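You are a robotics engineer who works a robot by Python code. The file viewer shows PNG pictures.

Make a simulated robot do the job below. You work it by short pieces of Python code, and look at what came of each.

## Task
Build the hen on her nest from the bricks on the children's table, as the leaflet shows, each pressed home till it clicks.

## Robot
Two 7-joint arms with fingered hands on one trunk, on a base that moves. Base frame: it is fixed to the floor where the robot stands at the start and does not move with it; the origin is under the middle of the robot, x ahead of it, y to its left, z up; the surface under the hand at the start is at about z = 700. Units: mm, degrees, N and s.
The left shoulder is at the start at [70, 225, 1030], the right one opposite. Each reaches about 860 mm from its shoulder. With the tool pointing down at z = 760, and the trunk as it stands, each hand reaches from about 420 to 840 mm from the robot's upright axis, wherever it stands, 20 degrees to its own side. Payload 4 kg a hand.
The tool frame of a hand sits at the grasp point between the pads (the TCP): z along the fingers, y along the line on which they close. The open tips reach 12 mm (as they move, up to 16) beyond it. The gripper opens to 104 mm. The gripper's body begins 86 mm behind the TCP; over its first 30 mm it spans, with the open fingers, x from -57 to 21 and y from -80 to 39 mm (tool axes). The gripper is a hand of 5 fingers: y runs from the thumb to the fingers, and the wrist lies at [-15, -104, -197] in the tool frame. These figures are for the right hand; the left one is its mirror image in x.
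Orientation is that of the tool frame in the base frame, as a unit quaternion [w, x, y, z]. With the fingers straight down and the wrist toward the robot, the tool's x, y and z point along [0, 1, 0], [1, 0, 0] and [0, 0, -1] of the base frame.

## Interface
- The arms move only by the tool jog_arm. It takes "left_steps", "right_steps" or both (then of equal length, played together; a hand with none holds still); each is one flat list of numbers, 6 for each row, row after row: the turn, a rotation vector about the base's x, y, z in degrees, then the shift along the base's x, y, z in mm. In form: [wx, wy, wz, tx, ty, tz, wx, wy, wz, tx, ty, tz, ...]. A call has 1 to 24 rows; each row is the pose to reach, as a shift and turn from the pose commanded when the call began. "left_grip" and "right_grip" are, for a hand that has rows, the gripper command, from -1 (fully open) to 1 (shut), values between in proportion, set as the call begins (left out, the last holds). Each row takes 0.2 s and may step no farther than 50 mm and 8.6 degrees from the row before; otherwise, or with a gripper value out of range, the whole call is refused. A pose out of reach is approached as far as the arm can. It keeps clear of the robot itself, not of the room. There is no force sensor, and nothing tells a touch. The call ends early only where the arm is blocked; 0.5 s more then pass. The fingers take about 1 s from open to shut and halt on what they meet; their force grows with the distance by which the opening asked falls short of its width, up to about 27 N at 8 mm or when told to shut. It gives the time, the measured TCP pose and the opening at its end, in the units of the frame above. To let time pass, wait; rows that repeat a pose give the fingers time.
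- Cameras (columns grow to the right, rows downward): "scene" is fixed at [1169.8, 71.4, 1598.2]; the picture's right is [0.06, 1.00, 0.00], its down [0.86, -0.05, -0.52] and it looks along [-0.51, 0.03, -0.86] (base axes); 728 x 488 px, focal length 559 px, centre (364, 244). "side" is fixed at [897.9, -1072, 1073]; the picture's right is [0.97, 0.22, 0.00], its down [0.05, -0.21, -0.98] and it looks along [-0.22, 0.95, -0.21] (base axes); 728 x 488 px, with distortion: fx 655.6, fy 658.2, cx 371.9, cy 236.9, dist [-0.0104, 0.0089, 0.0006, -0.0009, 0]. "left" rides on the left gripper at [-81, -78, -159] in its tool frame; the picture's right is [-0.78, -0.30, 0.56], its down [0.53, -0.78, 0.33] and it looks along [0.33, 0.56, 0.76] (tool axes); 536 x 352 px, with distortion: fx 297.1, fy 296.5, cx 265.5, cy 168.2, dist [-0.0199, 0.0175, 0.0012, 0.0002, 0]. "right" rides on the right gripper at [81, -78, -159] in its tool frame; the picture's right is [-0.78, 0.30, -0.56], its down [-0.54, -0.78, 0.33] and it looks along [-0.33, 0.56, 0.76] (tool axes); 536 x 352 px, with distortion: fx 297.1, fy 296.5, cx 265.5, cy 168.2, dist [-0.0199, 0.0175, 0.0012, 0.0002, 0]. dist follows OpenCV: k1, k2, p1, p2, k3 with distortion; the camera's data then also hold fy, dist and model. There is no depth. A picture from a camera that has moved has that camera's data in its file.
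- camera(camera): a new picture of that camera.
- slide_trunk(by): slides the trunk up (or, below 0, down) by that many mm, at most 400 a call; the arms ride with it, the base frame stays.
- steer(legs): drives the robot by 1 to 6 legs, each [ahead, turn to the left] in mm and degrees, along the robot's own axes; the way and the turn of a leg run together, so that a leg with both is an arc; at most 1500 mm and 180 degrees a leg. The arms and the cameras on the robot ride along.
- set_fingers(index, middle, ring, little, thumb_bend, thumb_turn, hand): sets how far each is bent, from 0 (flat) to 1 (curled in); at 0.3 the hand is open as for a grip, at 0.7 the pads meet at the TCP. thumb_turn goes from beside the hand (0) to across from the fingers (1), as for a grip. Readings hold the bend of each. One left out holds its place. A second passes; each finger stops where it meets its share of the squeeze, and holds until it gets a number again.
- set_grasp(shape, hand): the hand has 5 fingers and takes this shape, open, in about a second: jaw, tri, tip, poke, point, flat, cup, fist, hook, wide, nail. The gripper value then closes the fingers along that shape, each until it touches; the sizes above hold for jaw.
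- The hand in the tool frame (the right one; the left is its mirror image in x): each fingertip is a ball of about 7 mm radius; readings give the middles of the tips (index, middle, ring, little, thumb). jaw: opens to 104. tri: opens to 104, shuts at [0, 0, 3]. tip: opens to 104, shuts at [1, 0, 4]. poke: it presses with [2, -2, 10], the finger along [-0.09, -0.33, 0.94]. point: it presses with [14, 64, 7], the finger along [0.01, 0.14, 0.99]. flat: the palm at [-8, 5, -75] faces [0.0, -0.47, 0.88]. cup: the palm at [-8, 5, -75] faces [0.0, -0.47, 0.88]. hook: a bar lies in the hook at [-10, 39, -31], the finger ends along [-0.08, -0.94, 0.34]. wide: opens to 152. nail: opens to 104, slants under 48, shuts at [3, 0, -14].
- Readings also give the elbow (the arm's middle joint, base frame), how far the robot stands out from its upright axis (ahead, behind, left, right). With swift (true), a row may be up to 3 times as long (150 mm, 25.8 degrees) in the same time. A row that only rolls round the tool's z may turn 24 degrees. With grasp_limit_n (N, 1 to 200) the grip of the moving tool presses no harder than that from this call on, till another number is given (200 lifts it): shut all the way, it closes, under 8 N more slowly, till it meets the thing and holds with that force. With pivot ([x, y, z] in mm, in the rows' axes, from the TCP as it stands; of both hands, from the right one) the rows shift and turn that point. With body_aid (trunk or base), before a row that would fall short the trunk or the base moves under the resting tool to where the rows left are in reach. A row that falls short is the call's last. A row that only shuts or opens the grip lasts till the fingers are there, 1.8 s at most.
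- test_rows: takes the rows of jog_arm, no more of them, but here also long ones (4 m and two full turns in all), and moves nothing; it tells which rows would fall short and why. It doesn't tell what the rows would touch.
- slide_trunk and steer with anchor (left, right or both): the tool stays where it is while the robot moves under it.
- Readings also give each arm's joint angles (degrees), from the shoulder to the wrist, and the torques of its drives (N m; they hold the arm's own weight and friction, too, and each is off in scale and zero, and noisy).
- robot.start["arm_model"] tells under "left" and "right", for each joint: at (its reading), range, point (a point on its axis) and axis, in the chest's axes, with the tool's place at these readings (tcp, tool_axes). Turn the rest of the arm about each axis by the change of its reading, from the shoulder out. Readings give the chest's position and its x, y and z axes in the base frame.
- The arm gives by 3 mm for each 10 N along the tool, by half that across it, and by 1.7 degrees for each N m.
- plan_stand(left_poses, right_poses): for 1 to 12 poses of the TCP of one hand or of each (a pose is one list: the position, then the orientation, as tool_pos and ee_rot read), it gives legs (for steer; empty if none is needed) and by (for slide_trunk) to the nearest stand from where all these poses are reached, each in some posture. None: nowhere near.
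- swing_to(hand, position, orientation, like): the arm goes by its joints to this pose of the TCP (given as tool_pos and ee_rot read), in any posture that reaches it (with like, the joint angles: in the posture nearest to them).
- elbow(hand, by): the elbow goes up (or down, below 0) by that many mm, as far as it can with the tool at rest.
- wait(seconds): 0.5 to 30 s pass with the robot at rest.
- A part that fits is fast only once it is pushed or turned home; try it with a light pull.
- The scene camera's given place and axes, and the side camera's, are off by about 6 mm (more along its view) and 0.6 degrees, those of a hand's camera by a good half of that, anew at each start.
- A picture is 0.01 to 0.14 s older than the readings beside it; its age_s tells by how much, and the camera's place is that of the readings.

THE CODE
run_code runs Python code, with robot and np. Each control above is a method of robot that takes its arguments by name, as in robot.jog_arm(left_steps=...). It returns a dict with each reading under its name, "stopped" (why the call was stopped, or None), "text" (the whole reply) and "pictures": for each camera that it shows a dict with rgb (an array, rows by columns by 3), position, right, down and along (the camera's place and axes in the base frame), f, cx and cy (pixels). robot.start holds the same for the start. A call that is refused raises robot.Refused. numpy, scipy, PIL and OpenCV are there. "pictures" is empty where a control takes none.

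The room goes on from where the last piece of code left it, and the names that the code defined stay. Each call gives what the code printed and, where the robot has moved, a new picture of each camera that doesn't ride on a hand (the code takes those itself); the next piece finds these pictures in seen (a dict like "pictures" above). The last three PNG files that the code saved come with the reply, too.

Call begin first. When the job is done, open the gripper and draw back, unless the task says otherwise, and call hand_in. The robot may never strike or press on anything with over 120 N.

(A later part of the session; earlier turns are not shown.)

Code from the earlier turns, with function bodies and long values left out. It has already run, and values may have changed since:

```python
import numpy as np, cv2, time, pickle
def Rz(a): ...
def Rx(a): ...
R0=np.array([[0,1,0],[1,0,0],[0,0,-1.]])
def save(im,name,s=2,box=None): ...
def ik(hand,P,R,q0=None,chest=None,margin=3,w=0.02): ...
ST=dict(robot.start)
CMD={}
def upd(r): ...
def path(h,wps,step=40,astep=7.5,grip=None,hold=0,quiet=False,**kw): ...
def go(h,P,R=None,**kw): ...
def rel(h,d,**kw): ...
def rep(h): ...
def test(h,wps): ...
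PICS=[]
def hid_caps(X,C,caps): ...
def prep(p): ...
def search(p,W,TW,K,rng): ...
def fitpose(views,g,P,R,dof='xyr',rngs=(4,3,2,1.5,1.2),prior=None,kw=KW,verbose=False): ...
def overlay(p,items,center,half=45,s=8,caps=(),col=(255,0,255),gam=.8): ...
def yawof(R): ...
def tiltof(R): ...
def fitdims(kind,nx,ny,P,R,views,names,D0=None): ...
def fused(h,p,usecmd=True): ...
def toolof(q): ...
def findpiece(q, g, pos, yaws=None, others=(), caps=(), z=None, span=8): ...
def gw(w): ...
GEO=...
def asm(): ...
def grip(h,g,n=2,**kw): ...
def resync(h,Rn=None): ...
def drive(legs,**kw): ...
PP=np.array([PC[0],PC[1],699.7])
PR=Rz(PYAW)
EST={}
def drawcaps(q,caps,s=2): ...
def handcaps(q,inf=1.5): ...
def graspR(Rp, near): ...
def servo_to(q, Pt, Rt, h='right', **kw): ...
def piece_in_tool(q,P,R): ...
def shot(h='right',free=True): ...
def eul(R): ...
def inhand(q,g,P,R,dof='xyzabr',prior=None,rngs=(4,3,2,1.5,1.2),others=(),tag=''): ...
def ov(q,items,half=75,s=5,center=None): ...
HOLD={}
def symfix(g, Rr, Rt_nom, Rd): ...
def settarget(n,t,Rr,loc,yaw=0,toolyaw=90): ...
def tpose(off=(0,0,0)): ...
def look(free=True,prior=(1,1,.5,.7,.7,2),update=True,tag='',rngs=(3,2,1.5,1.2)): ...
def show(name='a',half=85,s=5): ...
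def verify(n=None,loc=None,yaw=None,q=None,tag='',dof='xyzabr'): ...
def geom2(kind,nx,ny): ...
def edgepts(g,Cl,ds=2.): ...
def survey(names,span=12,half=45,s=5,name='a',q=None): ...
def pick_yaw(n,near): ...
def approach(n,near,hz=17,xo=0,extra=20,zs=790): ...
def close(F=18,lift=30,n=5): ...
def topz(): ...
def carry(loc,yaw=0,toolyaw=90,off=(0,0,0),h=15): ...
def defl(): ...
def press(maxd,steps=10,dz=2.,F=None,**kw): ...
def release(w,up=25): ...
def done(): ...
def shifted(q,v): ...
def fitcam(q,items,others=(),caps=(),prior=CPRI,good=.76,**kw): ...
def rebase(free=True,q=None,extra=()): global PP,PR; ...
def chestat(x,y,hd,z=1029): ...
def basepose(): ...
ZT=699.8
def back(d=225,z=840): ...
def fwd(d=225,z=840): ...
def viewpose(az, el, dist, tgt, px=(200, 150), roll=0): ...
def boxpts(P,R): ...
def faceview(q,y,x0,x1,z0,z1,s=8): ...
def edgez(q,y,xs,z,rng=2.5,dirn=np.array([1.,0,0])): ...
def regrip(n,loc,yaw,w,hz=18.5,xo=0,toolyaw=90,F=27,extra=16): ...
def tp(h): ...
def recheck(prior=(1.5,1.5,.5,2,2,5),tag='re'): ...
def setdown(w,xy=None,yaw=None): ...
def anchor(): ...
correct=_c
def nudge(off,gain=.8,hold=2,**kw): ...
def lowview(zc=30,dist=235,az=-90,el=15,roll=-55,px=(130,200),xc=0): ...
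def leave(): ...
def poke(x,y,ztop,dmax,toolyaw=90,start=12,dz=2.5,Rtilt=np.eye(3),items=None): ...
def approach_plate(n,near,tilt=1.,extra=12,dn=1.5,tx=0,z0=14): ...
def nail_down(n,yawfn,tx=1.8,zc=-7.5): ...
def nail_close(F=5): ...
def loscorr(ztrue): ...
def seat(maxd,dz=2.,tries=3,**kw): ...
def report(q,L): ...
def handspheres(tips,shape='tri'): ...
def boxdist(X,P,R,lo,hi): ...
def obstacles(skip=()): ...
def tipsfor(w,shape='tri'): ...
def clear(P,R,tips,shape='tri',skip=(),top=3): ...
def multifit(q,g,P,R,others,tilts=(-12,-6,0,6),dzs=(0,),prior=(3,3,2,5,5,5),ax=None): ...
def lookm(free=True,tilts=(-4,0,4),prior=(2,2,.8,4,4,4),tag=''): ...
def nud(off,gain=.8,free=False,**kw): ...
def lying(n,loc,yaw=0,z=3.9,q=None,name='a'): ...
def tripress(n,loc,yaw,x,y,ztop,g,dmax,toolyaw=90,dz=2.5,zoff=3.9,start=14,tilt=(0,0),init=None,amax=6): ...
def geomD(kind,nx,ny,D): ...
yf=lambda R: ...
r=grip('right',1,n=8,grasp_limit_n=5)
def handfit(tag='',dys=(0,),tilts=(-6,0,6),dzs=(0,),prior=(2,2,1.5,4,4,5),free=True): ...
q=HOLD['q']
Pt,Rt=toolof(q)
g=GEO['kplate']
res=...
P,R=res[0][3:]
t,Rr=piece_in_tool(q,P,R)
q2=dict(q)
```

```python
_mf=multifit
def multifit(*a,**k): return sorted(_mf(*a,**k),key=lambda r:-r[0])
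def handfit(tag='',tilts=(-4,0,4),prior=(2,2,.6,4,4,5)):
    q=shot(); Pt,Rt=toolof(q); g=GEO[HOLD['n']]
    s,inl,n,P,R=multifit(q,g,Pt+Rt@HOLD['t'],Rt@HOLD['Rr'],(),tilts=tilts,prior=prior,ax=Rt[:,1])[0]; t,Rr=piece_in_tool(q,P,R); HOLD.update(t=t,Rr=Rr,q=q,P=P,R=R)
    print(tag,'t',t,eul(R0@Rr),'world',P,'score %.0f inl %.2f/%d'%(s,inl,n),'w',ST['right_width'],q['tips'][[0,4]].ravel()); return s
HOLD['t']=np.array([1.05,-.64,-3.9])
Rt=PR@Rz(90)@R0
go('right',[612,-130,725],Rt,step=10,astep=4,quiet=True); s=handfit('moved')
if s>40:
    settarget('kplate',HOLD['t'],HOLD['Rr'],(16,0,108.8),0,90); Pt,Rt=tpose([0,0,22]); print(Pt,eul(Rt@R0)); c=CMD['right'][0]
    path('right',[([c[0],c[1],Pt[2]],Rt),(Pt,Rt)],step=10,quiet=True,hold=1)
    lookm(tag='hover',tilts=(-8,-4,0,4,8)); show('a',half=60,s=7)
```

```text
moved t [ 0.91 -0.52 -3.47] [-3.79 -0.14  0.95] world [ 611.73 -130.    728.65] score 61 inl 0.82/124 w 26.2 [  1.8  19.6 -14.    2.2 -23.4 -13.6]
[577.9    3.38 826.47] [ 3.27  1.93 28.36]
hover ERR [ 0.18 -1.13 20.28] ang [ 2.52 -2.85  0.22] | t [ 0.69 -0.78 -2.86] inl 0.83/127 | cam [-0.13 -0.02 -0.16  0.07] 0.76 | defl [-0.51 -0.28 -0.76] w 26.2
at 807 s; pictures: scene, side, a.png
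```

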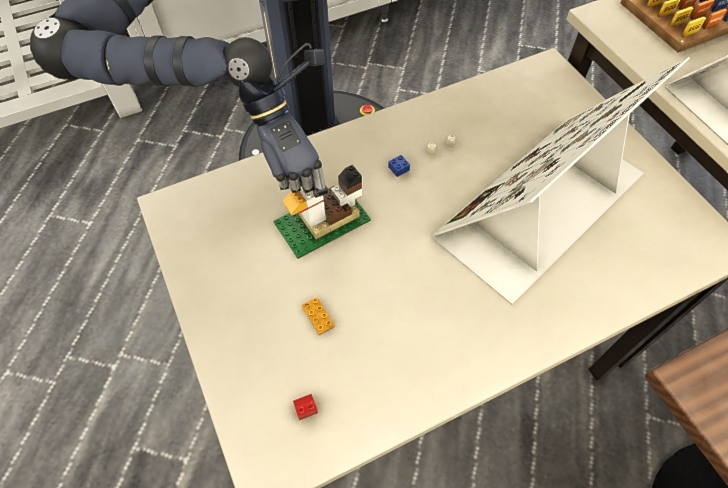

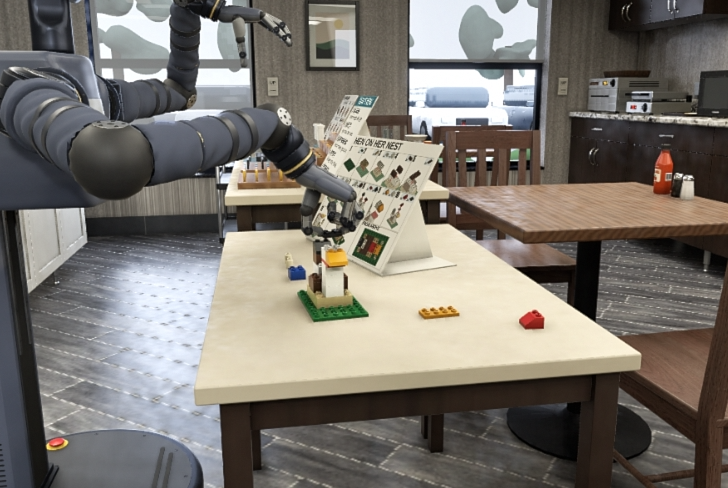

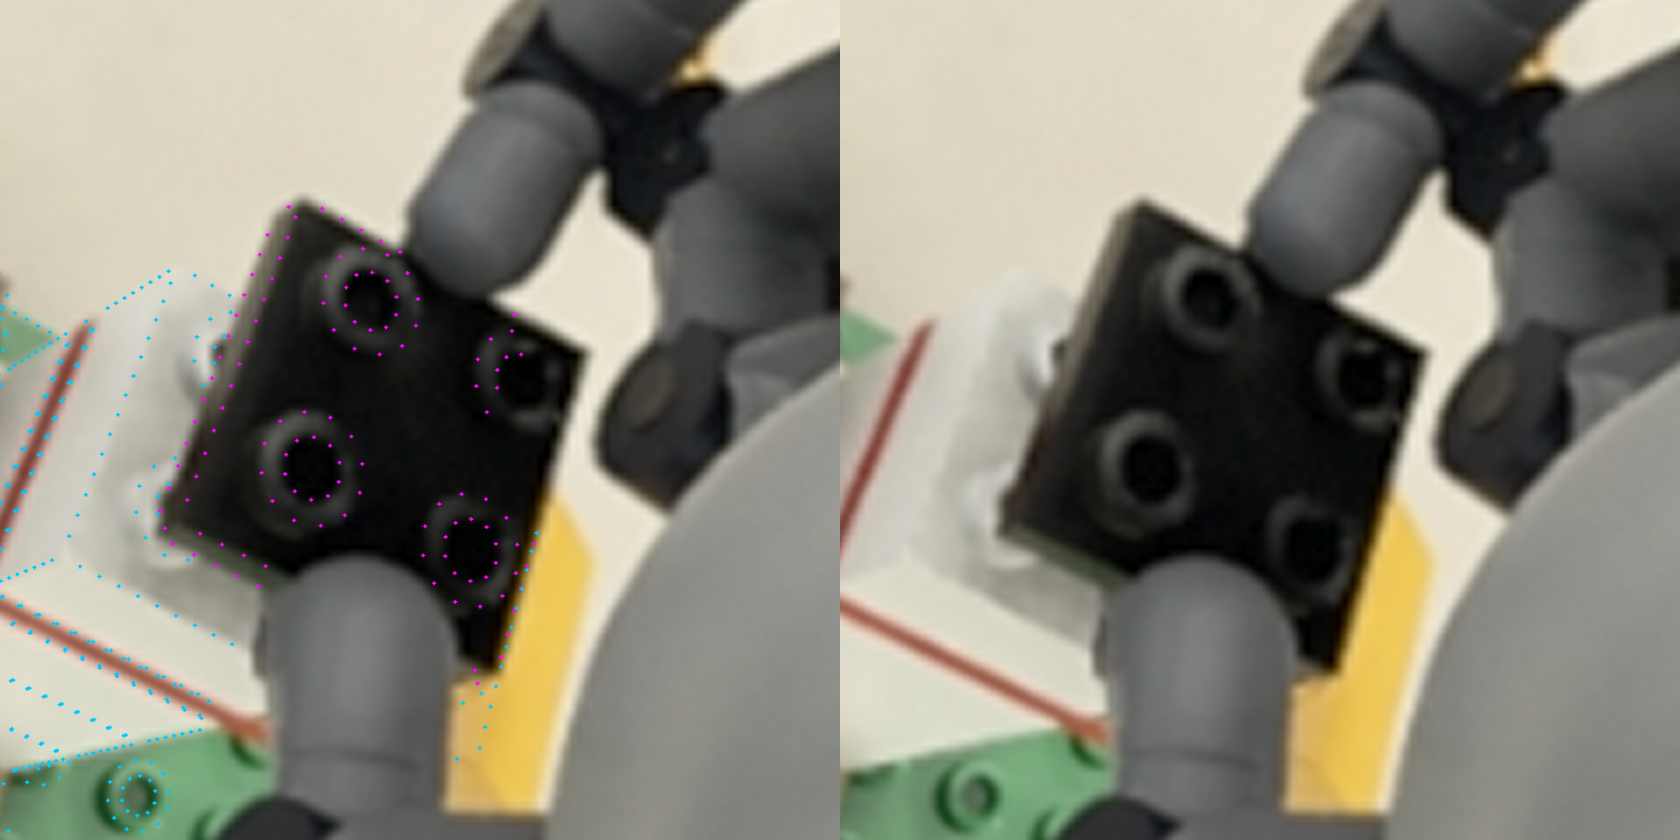

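```python
correct([.4,.6,9],gain=.7,step=5,astep=3); lookm(prior=(2,2,.5,3,3,4))
correct([.4,.6,5.5],gain=.6,step=4,astep=3); lookm(prior=(2,2,.5,3,3,4))
for k in range(5):
    zt=max(4.0,HOLD['e'][2]+1.5); lc=loscorr(zt); print('   los',lc)
    dz=-1. if np.abs(lc[:2]).max()<.8 else 0
    d=np.array([-.6*lc[0],-.6*lc[1],dz]); rel('right',PR@d,quiet=True,hold=2); lookm(free=False,tilts=(-2,2),prior=(2,2,.5,3,3,4))
    if defl()>1.0 and HOLD['e'][2]<3.5: break
print(loscorr(4.0))
show('a',half=60,s=7)
```

```text
ERR [0.84 1.19 9.46] ang [ 0.17 -1.37  0.19] | t [ 0.53 -0.76 -2.74] inl 0.84/124 | cam [ 0.26  0.26 -0.23  0.06] 0.76 | defl [ 0.48  0.05 -0.18] w 26.2
 ERR [0.21 0.18 5.01] ang [ 0.47 -0.43  0.51] | t [ 0.41 -0.64 -2.63] inl 0.83/124 | cam [ 0.16 -0.61  0.19  0.  ] 0.76 | defl [-0.22 -0.15 -0.28] w 26.2
   los [-0.4  -0.45  6.51]
 ERR [1.1  0.72 3.99] ang [ 0.37 -0.66  0.36] | t [ 0.3  -0.59 -2.51] inl 0.88/123 | cam [ 1.2  -0.09  0.02 -0.05] 0.76 | defl [ 0.26 -0.52 -0.17] w 26.2
   los [0.49 0.1  5.49]
 ERR [0.94 0.99 3.1 ] ang [ 0.52 -1.1   0.28] | t [ 0.21 -0.52 -2.42] inl 0.85/123 | cam [-0.22 -0.75 -0.96 -0.05] 0.76 | defl [ 0.52 -0.44  0.04] w 26.2
   los [0.33 0.37 4.6 ]
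 ERR [0.9  0.86 2.49] ang [ 0.33 -0.16  0.09] | t [ 0.23 -0.47 -2.49] inl 0.84/121 | cam [ 0.26  0.19 -0.52 -0.03] 0.77 | defl [ 0.63 -0.56  0.36] w 26.1
   los [0.28 0.23 4.  ]
 ERR [1.25 0.76 1.67] ang [ 0.68 -0.37  0.24] | t [ 0.05 -0.16 -2.37] inl 0.82/119 | cam [ 0.21 -1.57 -0.97 -0.14] 0.76 | defl [ 0.58 -1.    0.69] w 26.1
   los [ 0.3  -0.22  4.  ]
 ERR [1.23 0.7  1.42] ang [0.53 0.18 0.04] | t [ 0.08 -0.17 -2.38] inl 0.74/121 | cam [ 0.2  -1.54 -1.03 -0.18] 0.76 | defl [ 0.51 -1.26  1.43] w 26.5
[ 0.18 -0.38  4.  ]
at 813 s; pictures: scene, side, a.png
```

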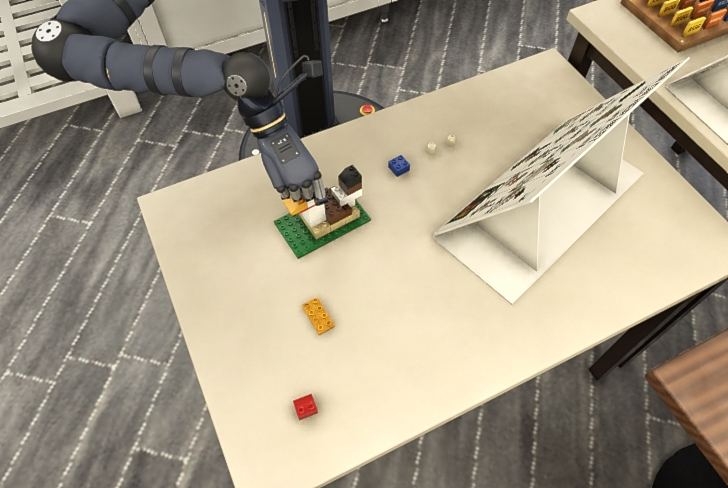

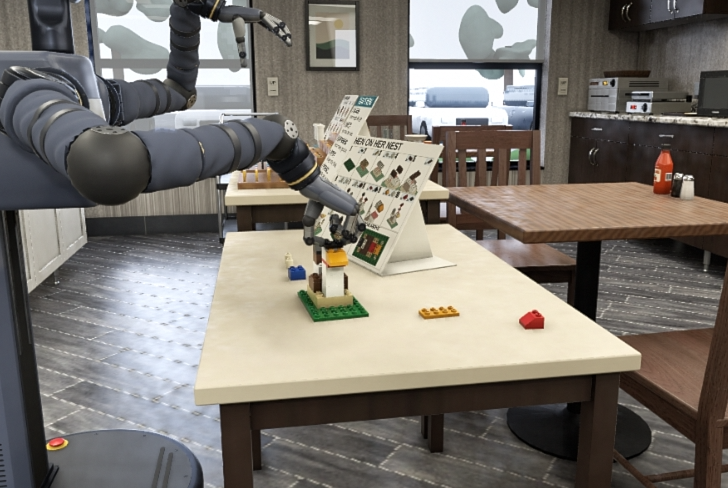

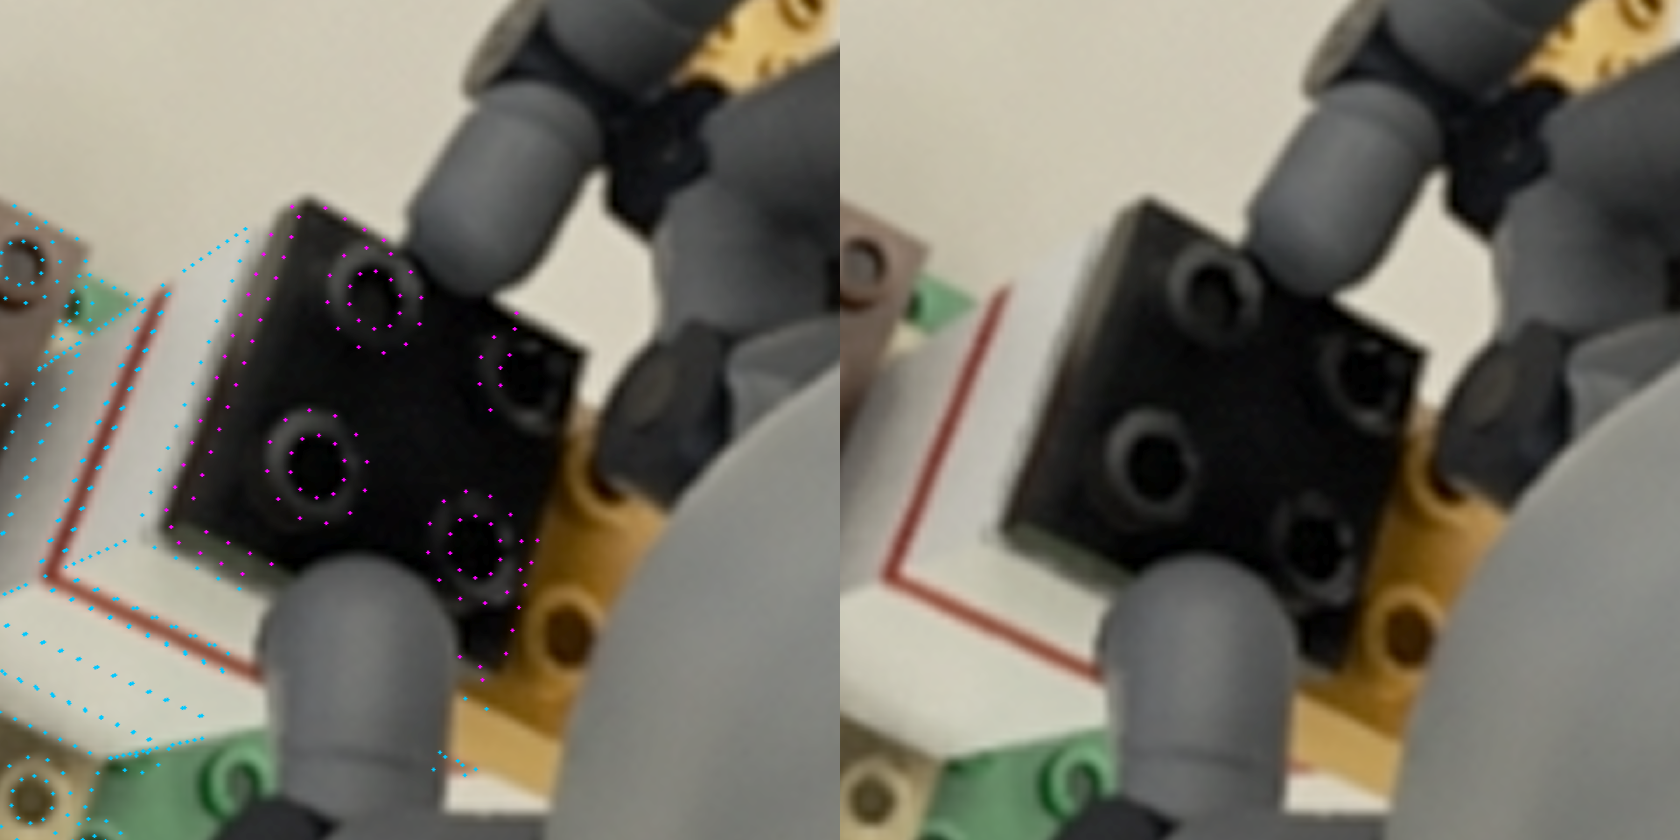

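```python
for k in range(5):
    rel('right',[0,0,-1.3],quiet=True,hold=0); lookm(free=False,tilts=(-2,2),prior=(2,2,.5,3,3,4)); print('    ',loscorr(4.0),HOLD['q']['tips'][[0,4]].ravel())
    if ST['right_width']>28.5 or np.abs(HOLD['er'][:2]).max()>3.5 or defl()>5.5: break
show('a',half=60,s=7)
```

```text
ERR [1.51 1.1  0.51] ang [0.94 0.39 0.16] | t [ 0.1   0.3  -2.49] inl 0.78/114 | cam [-0.83  0.08 -0.12 -0.12] 0.77 | defl [ 0.59 -1.53  1.71] w 26.7
     [ 0.08 -0.38  4.  ] [  1.8  19.6 -14.    2.1 -21.9 -15. ]
 ERR [1.56 1.16 0.39] ang [0.97 0.66 0.33] | t [ 0.04  0.28 -2.54] inl 0.71/114 | cam [-0.49  0.01  0.07 -0.12] 0.77 | defl [ 0.65 -1.48  2.86] w 26.7
     [ 0.09 -0.37  4.  ] [  1.8  19.6 -14.    2.1 -21.9 -15. ]
 ERR [ 1.79  1.55 -0.38] ang [1.61 0.93 0.48] | t [-0.23  0.75 -2.77] inl 0.73/113 | cam [-0.35 -0.34 -0.58 -0.11] 0.77 | defl [ 0.55 -1.45  3.2 ] w 27.1
     [-0.01 -0.32  4.  ] [  1.8  19.6 -14.    1.3 -22.9 -15.3]
 ERR [ 1.89  1.91 -1.71] ang [2.34 2.58 0.98] | t [-0.74  1.19 -3.09] inl 0.65/93 | cam [ 0.03  0.2  -0.22 -0.13] 0.75 | defl [ 0.26 -1.09  2.93] w 27.9
     [-0.48 -0.54  4.  ] [  3.   19.3 -13.5   0.7 -22.5 -15.4]
 ERR [ 2.47  2.29 -2.22] ang [ 4.96 -0.05  0.88] | t [-1.29  1.47 -3.41] inl 0.72/82 | cam [-0.65 -0.42 -0.51 -0.15] 0.76 | defl [ 0.35 -1.03  3.48] w 27.9
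     [-0.13 -0.4   4.  ] [  3.1  18.6 -14.7   0.7 -22.5 -15.4]
at 815 s; pictures: scene, side, a.png
```

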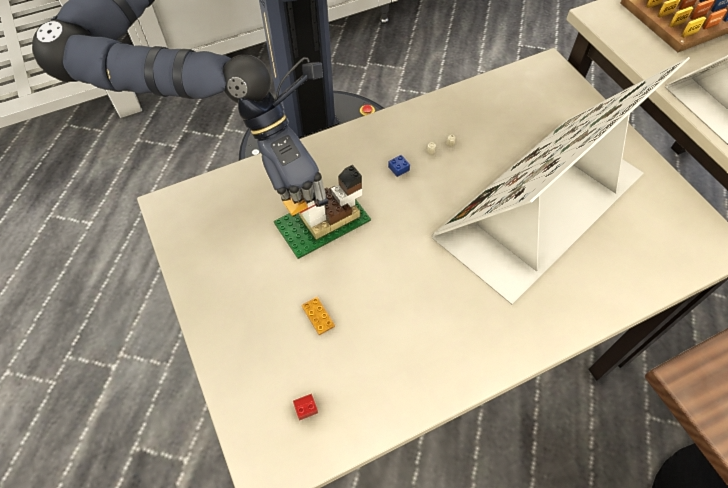

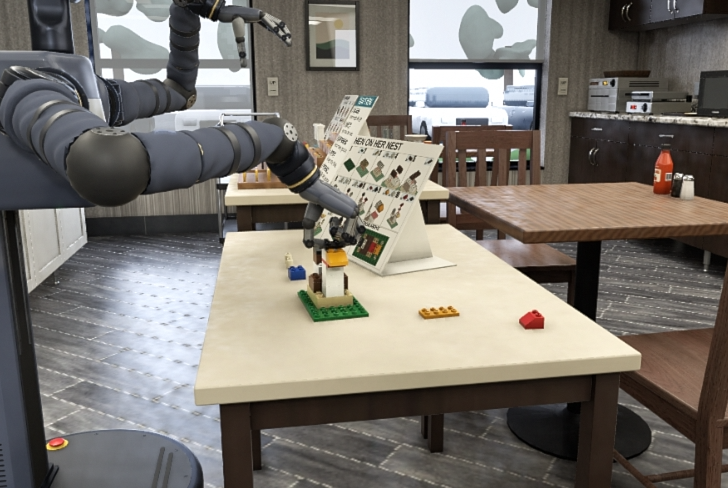

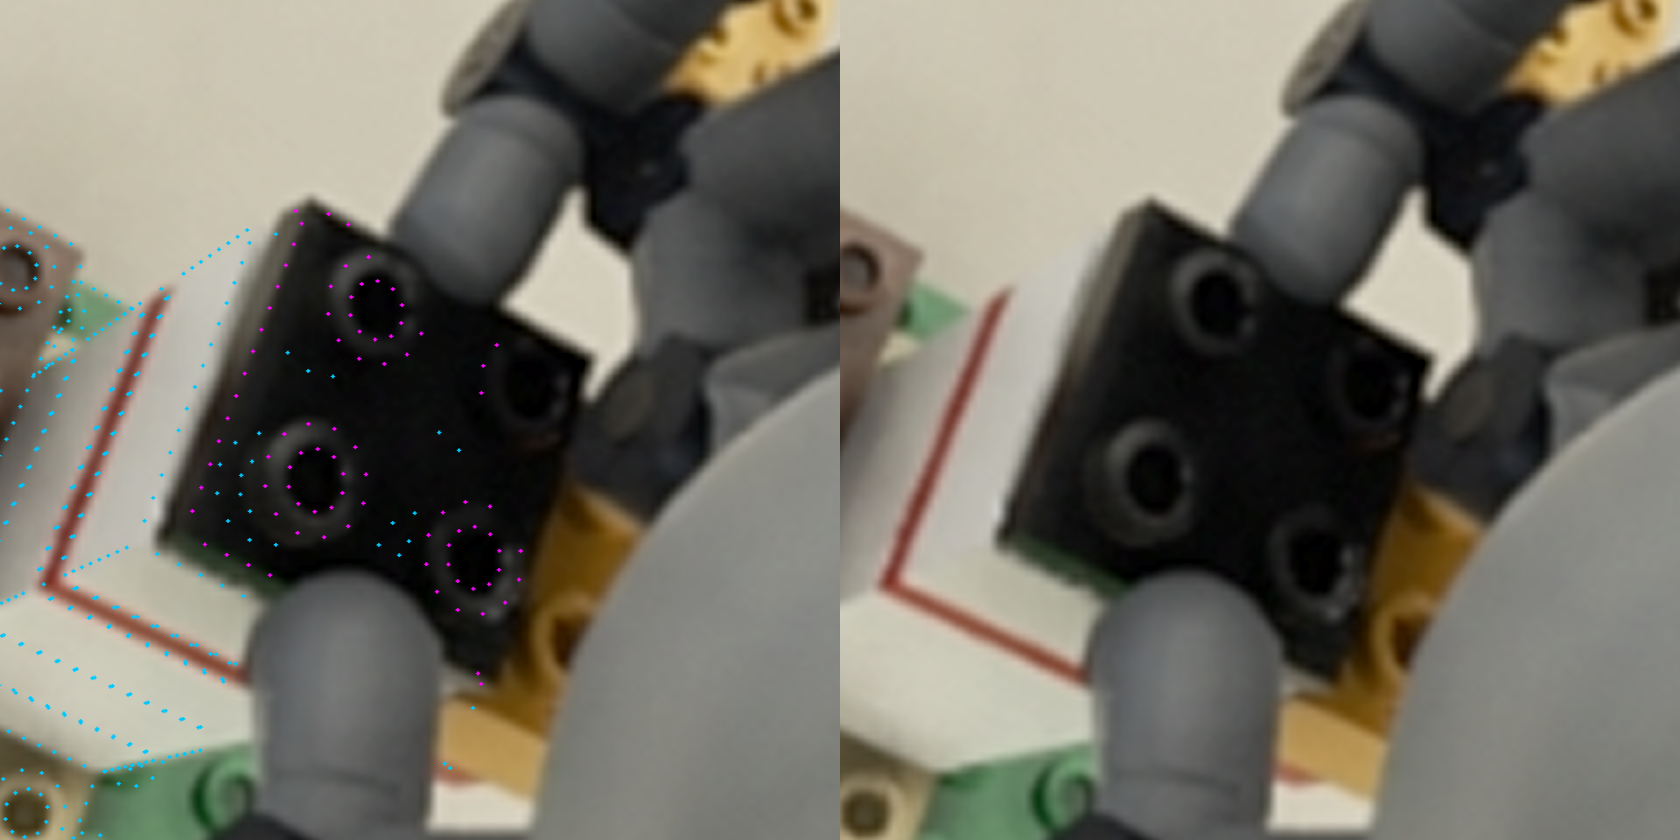

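```python
rel('right',[0,0,2.8],quiet=True,hold=1)
r=grip('right',gw(41),n=6); q=shot(free=False); print(r['right_width'],q['tips'][[0,4]].ravel())
rel('right',[0,0,22],step=5,quiet=True)
c=CMD['right'][0]; go('right',[c[0],c[1],870],PR@Rz(90)@R0,step=15,quiet=True)
upd(robot.set_grasp(shape='tri',hand='right'))
q=rebase(extra=[(GEO['kplate'],PP+PR@[16,0,112],PR)])
go('right',PP+PR@[24,0,150],PR@Rz(90)@R0,step=15,quiet=True)
q=lying('kplate',(16,0,108.8),z=3)
g=GEO['kplate']; res=[]
for a in(-6,0,6): res+=multifit(q,g,PP+PR@[16,0,111.5],PR@Rx(a),asm(),tilts=(-4,0,4),prior=(.3,.3,2,5,5,.5))
res.sort(key=lambda r:-r[0])
for s,i,n,P,R in res: print(round(s,1),round(i,2),n,PR.T@(P-PP)-[16,0,108.8],eul(PR.T@R))
```

```text
40.6 [  1.3  26.4 -13.5   1.1 -28.3 -14.5]
plate [569.46  18.18 699.2 ] -60.54 0.8 [-0.2  -0.52  0.21  0.09 -0.1  -0.17]
xyr [ 0.21 -0.62  3.  ] [-0.   0.  -0.4] inl 0.72 0.81
xyzabr [-4.33 -4.78 11.92] [0.77 0.82 0.4 ] inl 0.65 0.81
82.6 0.82 162 [0.46 0.17 1.73] [2.97 1.05 0.05]
82.6 0.83 161 [0.58 0.31 1.44] [ 2.94  0.95 -0.02]
82.1 0.81 161 [0.34 0.02 2.02] [2.99 1.15 0.12]
81.2 0.83 161 [0.33 0.15 1.87] [2.91 1.42 0.15]
81.0 0.81 160 [0.2  0.   2.17] [2.88 1.48 0.11]
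80.9 0.81 161 [ 0.08 -0.15  2.47] [2.91 1.5  0.09]
79.6 0.8 161 [-0.07 -0.17  2.64] [2.88 1.88 0.17]
79.0 0.81 162 [-0.18 -0.32  2.95] [2.83 1.87 0.02]
53.1 0.65 123 [-0.05  0.06  2.22] [ 1.72 -4.98 -0.44]
at 823 s; pictures: scene, side, a.png
```

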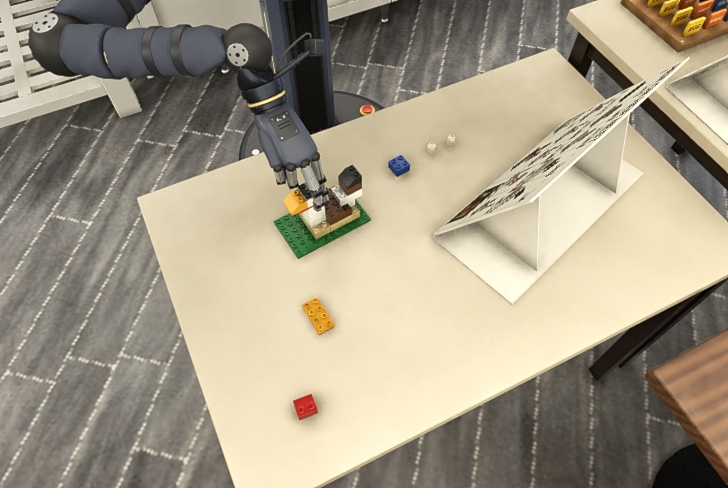

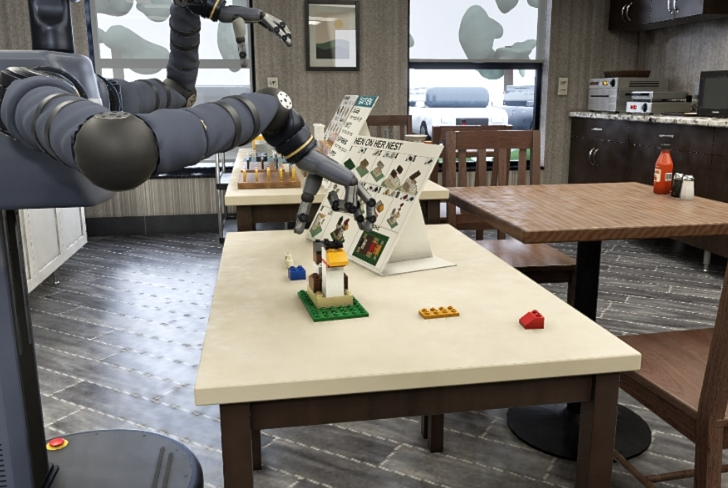

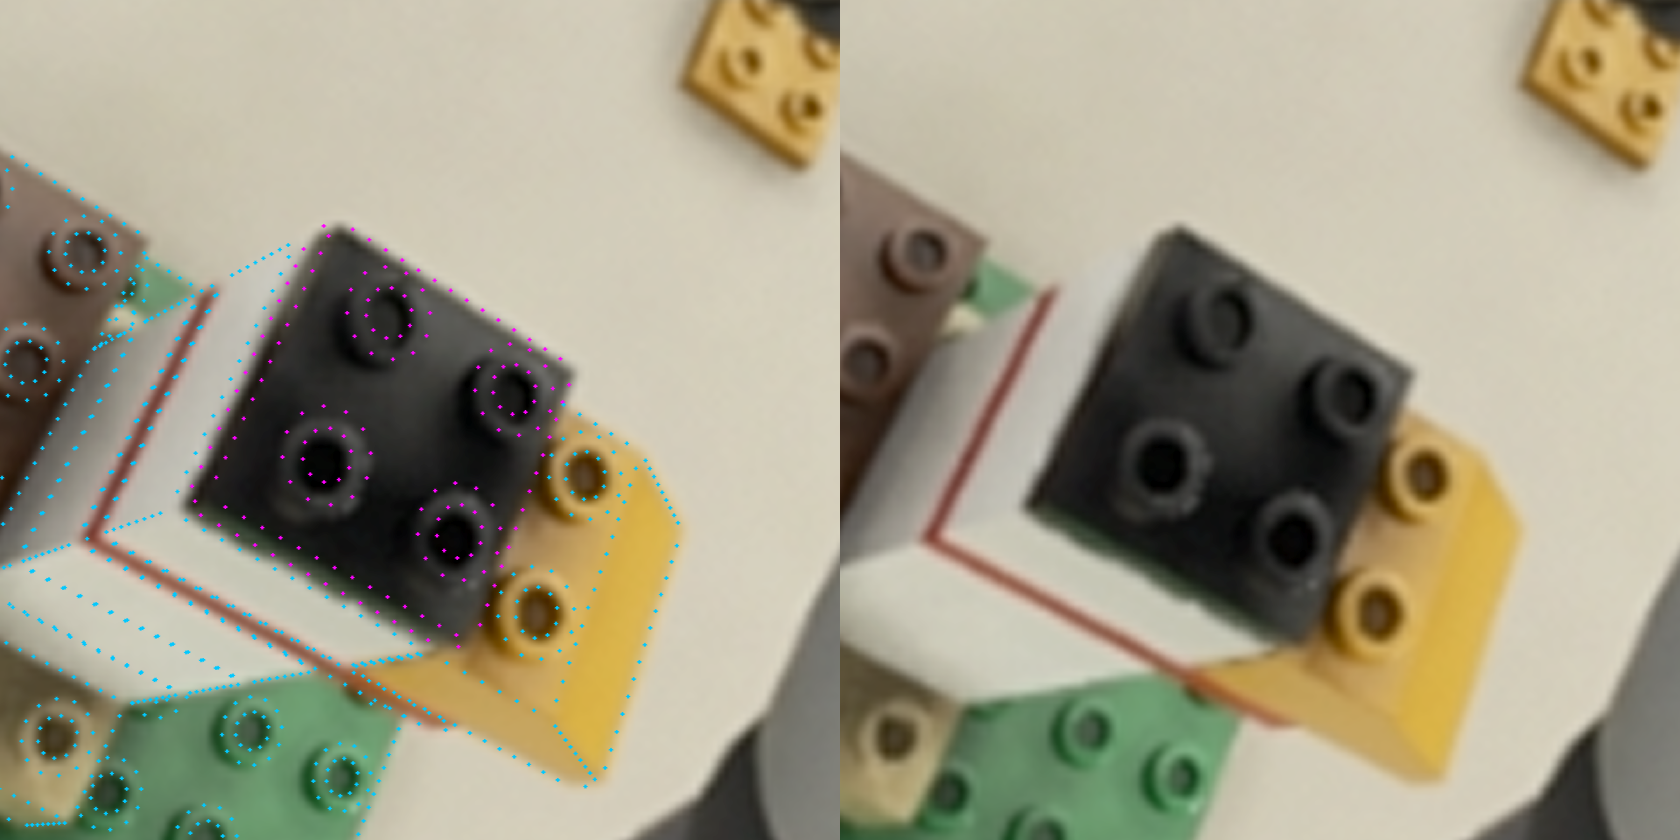

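```python
P,R=res[5][3:]
go('right',PP+PR@[16,0,165],step=15,quiet=True)
tripress('kplate',(16,0,108.8),0,16.3,0.5,119.5,1.,12,tilt=(4,0),init=(P,R),amax=10,zoff=3.)
HOLD.update(n='kplate',loc=np.array([16,0,108.8]),yaw=0); done(); rebase(); 
rel('right',PR@[22,0,5],quiet=True)
q,it,A=verify('kplate',(16,0,108.8),0); save(np.hstack([ov(q,[it]+A),overlay(q,[],it[1]+[0,0,10],75,5)]),'a',1)
```

```text
cam [ 0.45  0.25 -0.52  0.06 -0.07  0.11] 0.77 [  9.2  22.8   3.9  -8.7  23.1   3.9  -0.7 -31.6   2.6]
defl 1.1 piece z 3.12 [4.05 1.73] 0.76 tips [ 7.5  3.6  4.7 26.   1.3  6.9 17.1  1.3  7.5]
defl 3.1 piece z 3.23 [2.79 0.85] 0.73 tips [ 8.   5.2  3.9 25.   1.5  6.4 16.1  1.5  7. ]
defl 4.0 piece z 2.80 [-1.26 -1.85] 0.57 tips [ 7.6  4.7  2.9 25.3  2.2  4.8 16.4  2.1  5.4]
defl 5.9 piece z 2.14 [-3.54 -3.84] 0.70 tips [ 7.4  5.   2.2 25.1  2.5  4.2 16.2  2.4  4.8]
defl 8.3 piece z 2.65 [-4.   -5.57] 0.66 tips [ 7.7  5.3  2.  25.1  2.6  4.1 16.2  2.6  4.7]
defl 10.7 piece z 2.46 [-3.91 -4.25] 0.65 tips [ 7.7  5.4  1.9 25.   2.7  4.  16.1  2.7  4.6]
defl 12.1 piece z 0.64 [-1.13 -2.06] 0.66 tips [ 7.   4.5  1.3 25.3  2.6  2.9 16.4  2.5  3.6]
plate [569.26  17.9  699.2 ] -60.5 0.76 [ 0.19  0.27 -0.48  0.1  -0.19 -0.04]
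 kplate 6dof [-2.37 -3.35  5.94] [1.89 1.26 0.81] inl 0.70 | z only -0.26 inl 0.59 | cam [-0.45  1.    0.66  0.09] 0.79
at 840 s; pictures: scene, side, b.png, a.png
```

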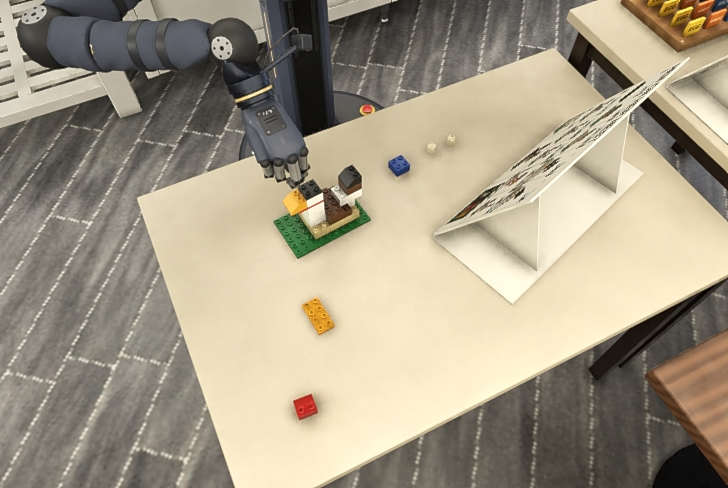

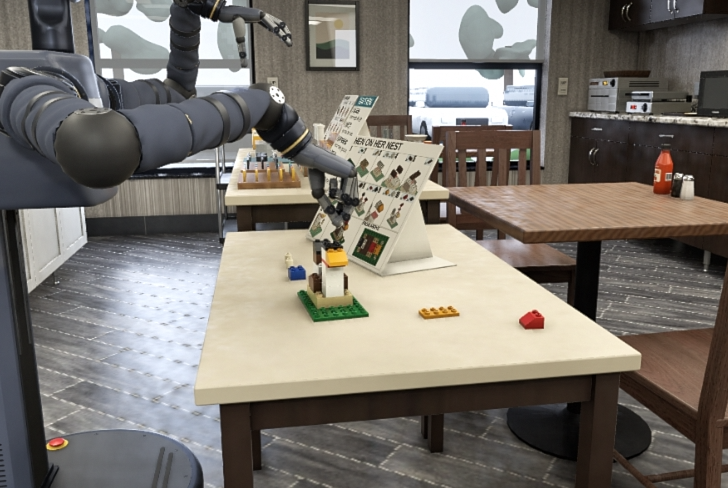

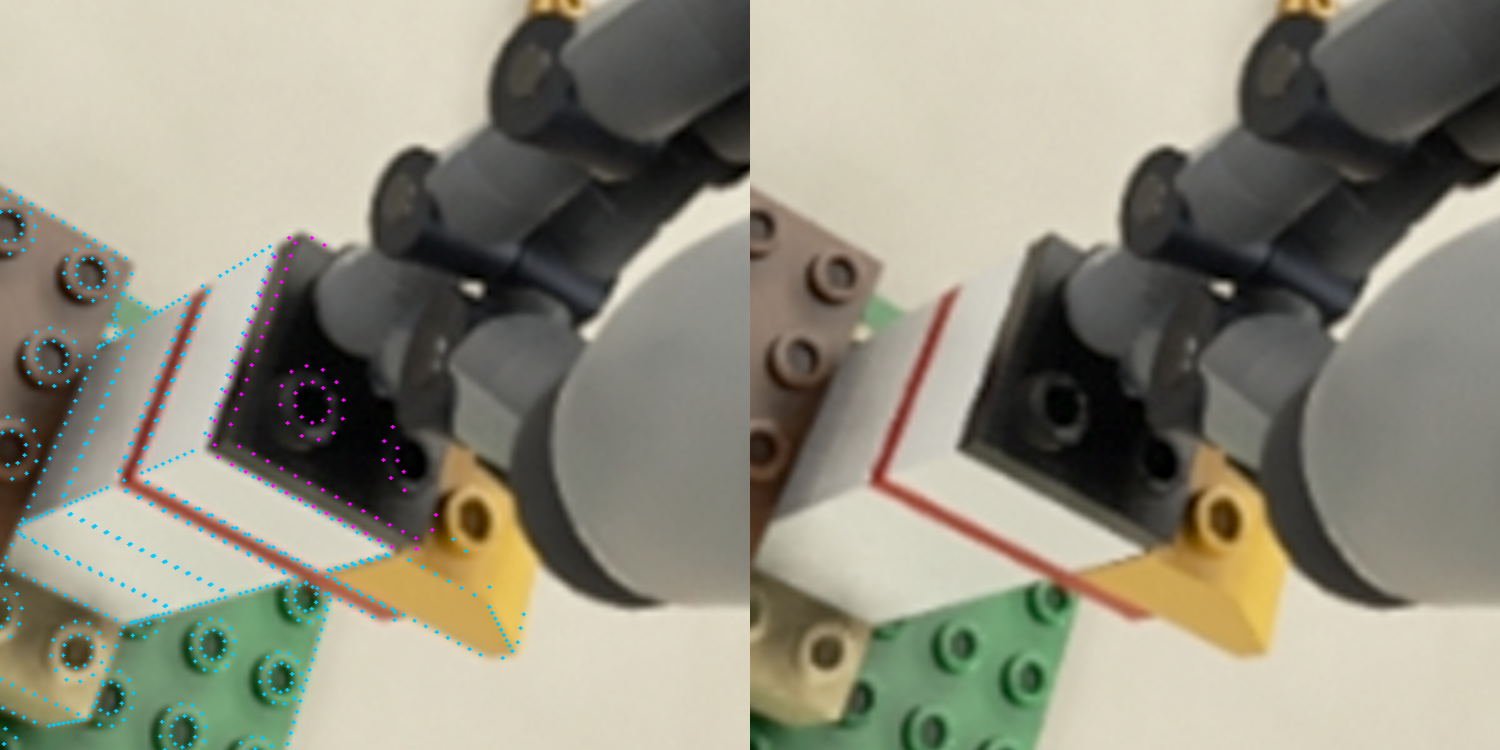

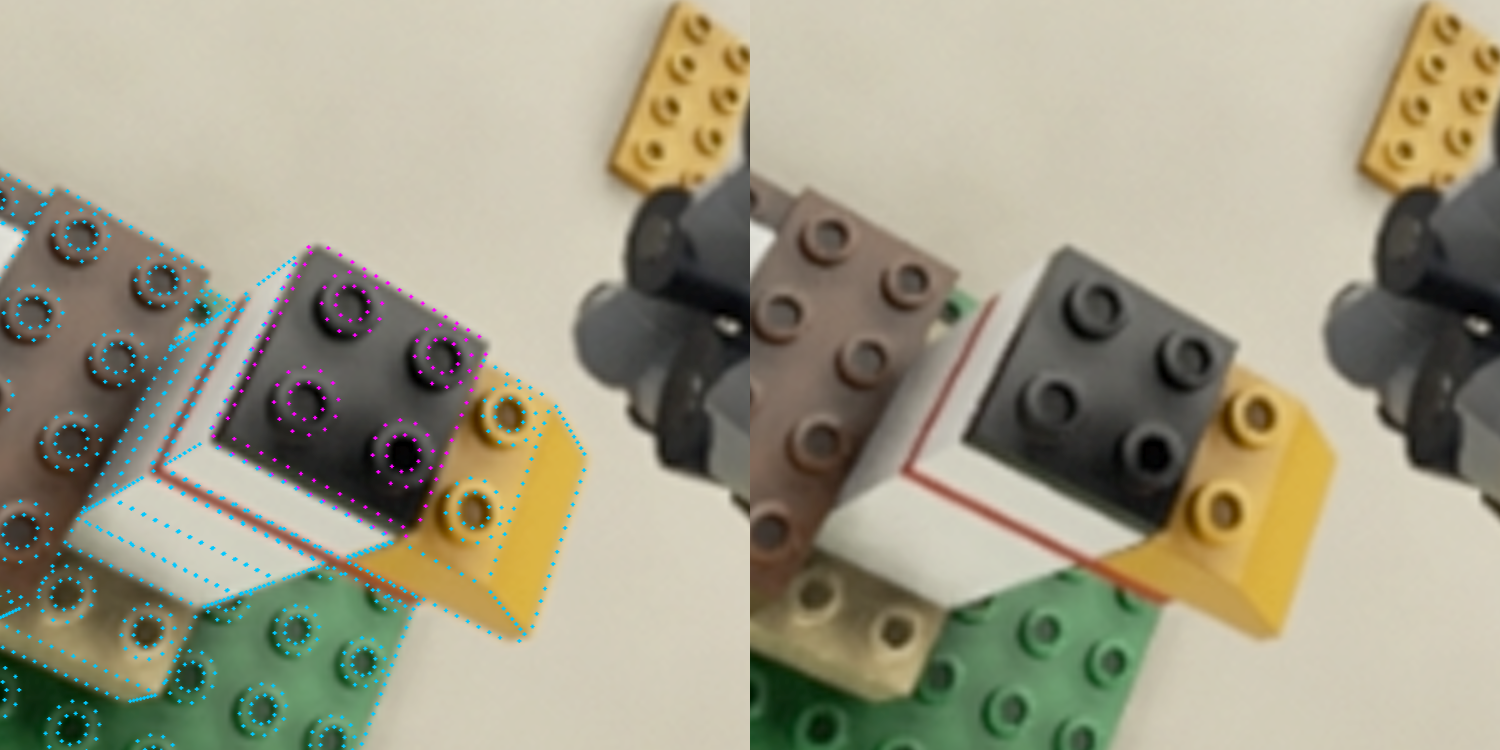

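```python
P,R=EST['rslope']; print(P,yawof(R),pick_yaw('rslope',109)); Rt=Rz(pick_yaw('rslope',109))@R0; Pt=P+[0,0,13.5]
print(clear(Pt,Rt,tipsfor(50),skip=['rslope']))
(bx,by),hd=basepose()
for d in(225,245):
  for dh in(0,10,20):
    for cz in(1055,1020):
      ch=chestat(bx+d*np.cos(np.radians(hd)),by+d*np.sin(np.radians(hd)),hd+dh,cz)
      out=[]
      for z in(0,60,150):
        qq,e=ik('right',Pt+[0,0,z],Rt,q0=[60,35,-60,40,90,-60,-60],chest=ch); out.append((np.round(qq).astype(int).tolist(),round(e,1)))
      print(d,dh,cz,out[0],out[1][1],out[2][1])
print(ST['left_tool_pos'],ST['left_elbow'])
```

```text
[920.03 -14.24 699.8 ] -160.98512746753366 109.01487253246634
[(2.5, 'table', 'f0'), (93.6, 'oplate', 'f0'), (247.9, 'base', 'f0')]
225 0 1055 ([66, 38, -55, 31, 100, -89, -99], 0.0) 0.0 0.0
225 0 1020 ([68, 41, -55, 36, 101, -91, -95], 0.0) 0.0 0.0
225 10 1055 ([54, 57, -50, 47, 108, -85, -94], 0.0) 0.0 0.0
225 10 1020 ([57, 60, -51, 51, 108, -87, -91], 0.0) 0.0 0.0
225 20 1055 ([41, 75, -51, 56, 124, -78, -97], 0.0) 0.0 0.0
225 20 1020 ([45, 78, -54, 59, 125, -79, -94], 0.0) 0.0 0.0
245 0 1055 ([61, 44, -54, 43, 103, -87, -94], 0.0) 0.0 0.0
245 0 1020 ([64, 46, -54, 47, 103, -89, -90], 0.0) 0.0 0.0
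245 10 1055 ([50, 62, -50, 55, 111, -82, -92], 0.0) 0.0 0.0
245 10 1020 ([53, 64, -51, 59, 111, -85, -89], 0.0) 0.0 0.0
245 20 1055 ([40, 80, -58, 63, 130, -73, -98], 0.0) 0.0 0.0
245 20 1020 ([46, 83, -60, 66, 130, -75, -95], 0.0) 0.0 0.0
[287.0, 456.7, 1168.0] [-12.2, 569.1, 1073.8]
at 840 s; pictures: none, as the robot has not moved
```

```python
grip('right',gw(50),n=3)
fwd(235,z=890)
print(test('right',[(np.array([P[0],P[1],860]),Rt),(Pt,Rt)])[:200])
q=approach('rslope',109,hz=13,xo=-2.3,zs=890)
print(ST['right_joint angles'],ST['right_elbow'])
save(np.hstack([ov(q,[(GEO['rslope'],HOLD['P'],HOLD['R'])]),overlay(q,[],HOLD['P']+[0,0,10],75,5)]),'a',1)
```

```text
stopped None [214.2, 94.5, 23.8] [211.7, 96.1, 1054.0] 23.709427667412516 [560.0, 270.0, 598.0, 619.0]
every row is in reach
right fingertips at the last pose, as now bent (base frame): [[903.0, 14.0, 708.0], [919.0, 20.0, 708.0], [948.0, -12.0, 768.0], [958.0, -9.0, 774.0], [932.0, -44.0, 709.0]]
hover [920.47 -14.36 699.8 ] -162.19420849617708 0.8591549295774648 [67.8, 42.8, -60.2, 39.6, 106.0, -88.4, -93.5]
low in tool [ 3.22 -0.22 16.67] [ 0.26 -0.11 90.15] | world [920.02 -14.57 699.8 ] [  -0.      0.   -161.65] n 150 inl 0.73 sd [0.08 0.08 0.35]
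at in tool [ 1.92  0.72 13.41] [-0.17  0.02 90.31] | world [920.14 -14.39 699.8 ] [  -0.      0.   -161.45] n 150 inl 0.75 sd [0.08 0.08 0.34]
[65.2, 41.4, -59.6, 36.6, 105.6, -86.3, -96.4] [667.8, -173.6, 952.9]
at 852 s; pictures: scene, side, a.png
```

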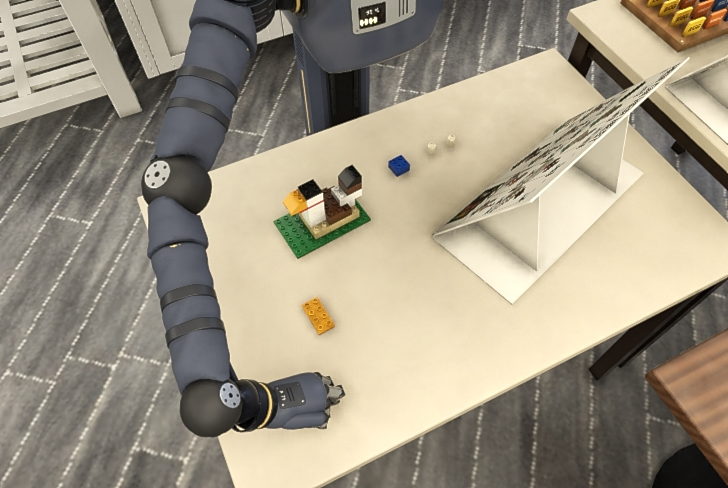

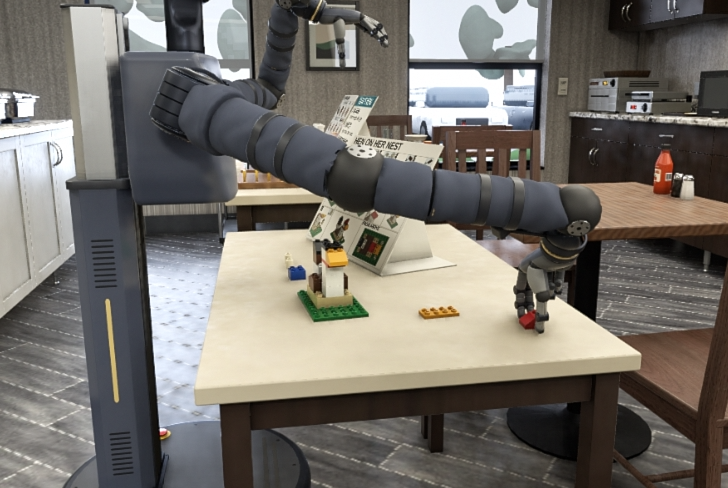

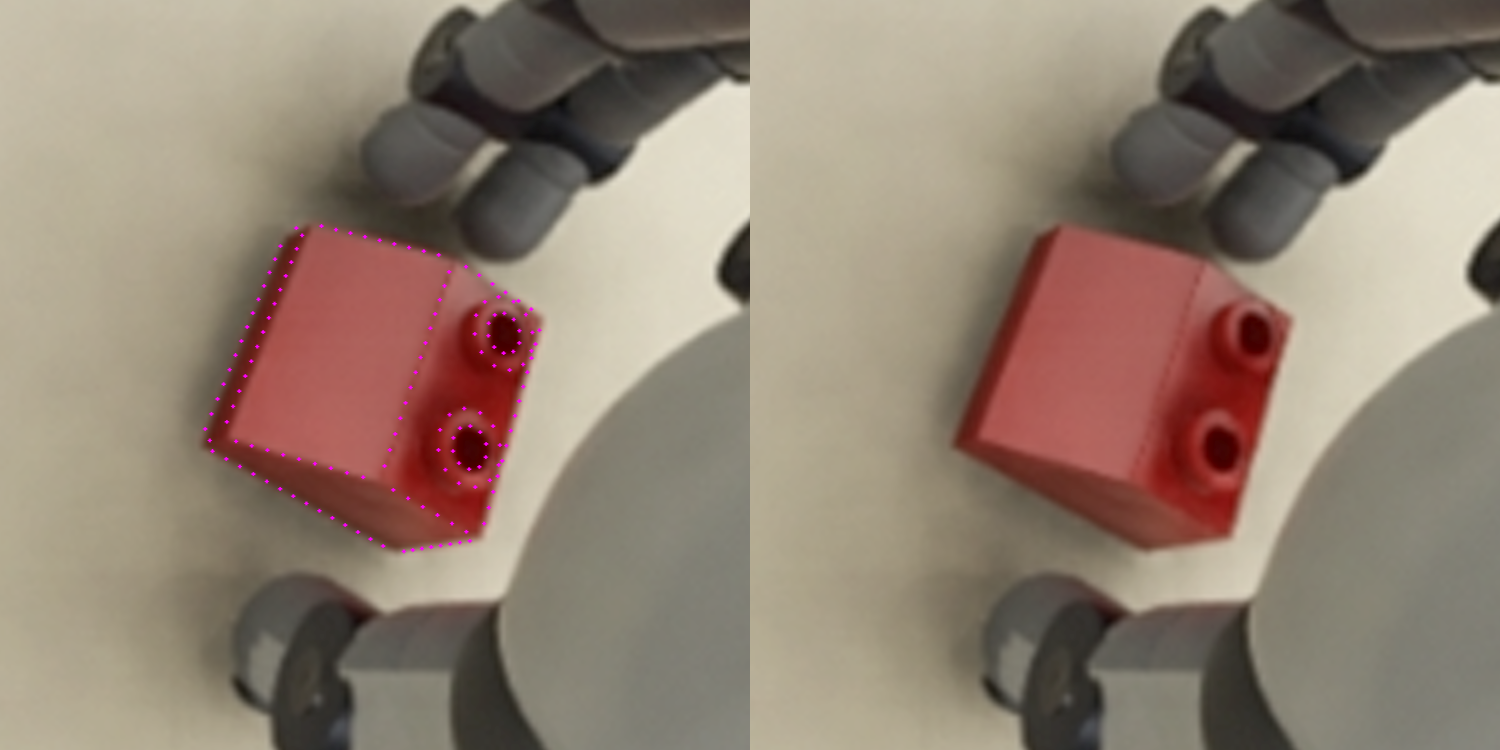

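```python
close(F=16)
back(235,z=890)
carry((16,0,115.2),yaw=180)
show('a',half=60,s=7)
```

```text
w 28.3 [[9.5, 20.2, 3.2], [-9.1, 19.9, 3.3]] [0.6, -21.4, 2.6]
closed in tool [ 1.17  0.49 13.68] [-0.18 -0.12 90.84] | world [921.39 -14.14 699.78] [   0.2   -0.  -160.9] n 126 inl 0.79 sd [0.15 0.25 0.35 0.51 0.58 0.43]
lifted in tool [ 1.27  0.65 13.87] [ 0.14 -0.32 90.3 ] | world [920.03 -13.35 729.29] [   0.21    0.36 -161.41] n 126 inl 0.71 sd [0.18 0.28 0.36 0.63 0.72 0.5 ]
stopped None [-3.1, 3.6, 23.7] [-2.2, 2.1, 1052.1] 23.691385415698022 [545.0, 270.0, 598.0, 620.0]
high ERR [ 0.92  2.37 33.83] ang [-0.1   0.07  1.18] | t [ 0.81  0.43 13.65] inl 0.69/116 | cam [ 0.35  1.   -0.51  0.16] 0.78 1808 | defl [ 1.68  0.9  -1.09] w 27.7
[67.0, 59.2, -65.0, 119.1, 53.0, -77.1, 52.9]
hover ERR [-0.73  0.45 15.75] ang [-0.01  0.2   0.4 ] | t [ 0.66  0.52 13.8 ] inl 0.60/117 | cam [ 0.79  0.88 -0.07  0.22] 0.77 1735 | defl [ 1.31  1.49 -0.14] w 27.7
at 864 s; pictures: scene, side, b.png, a.png
```

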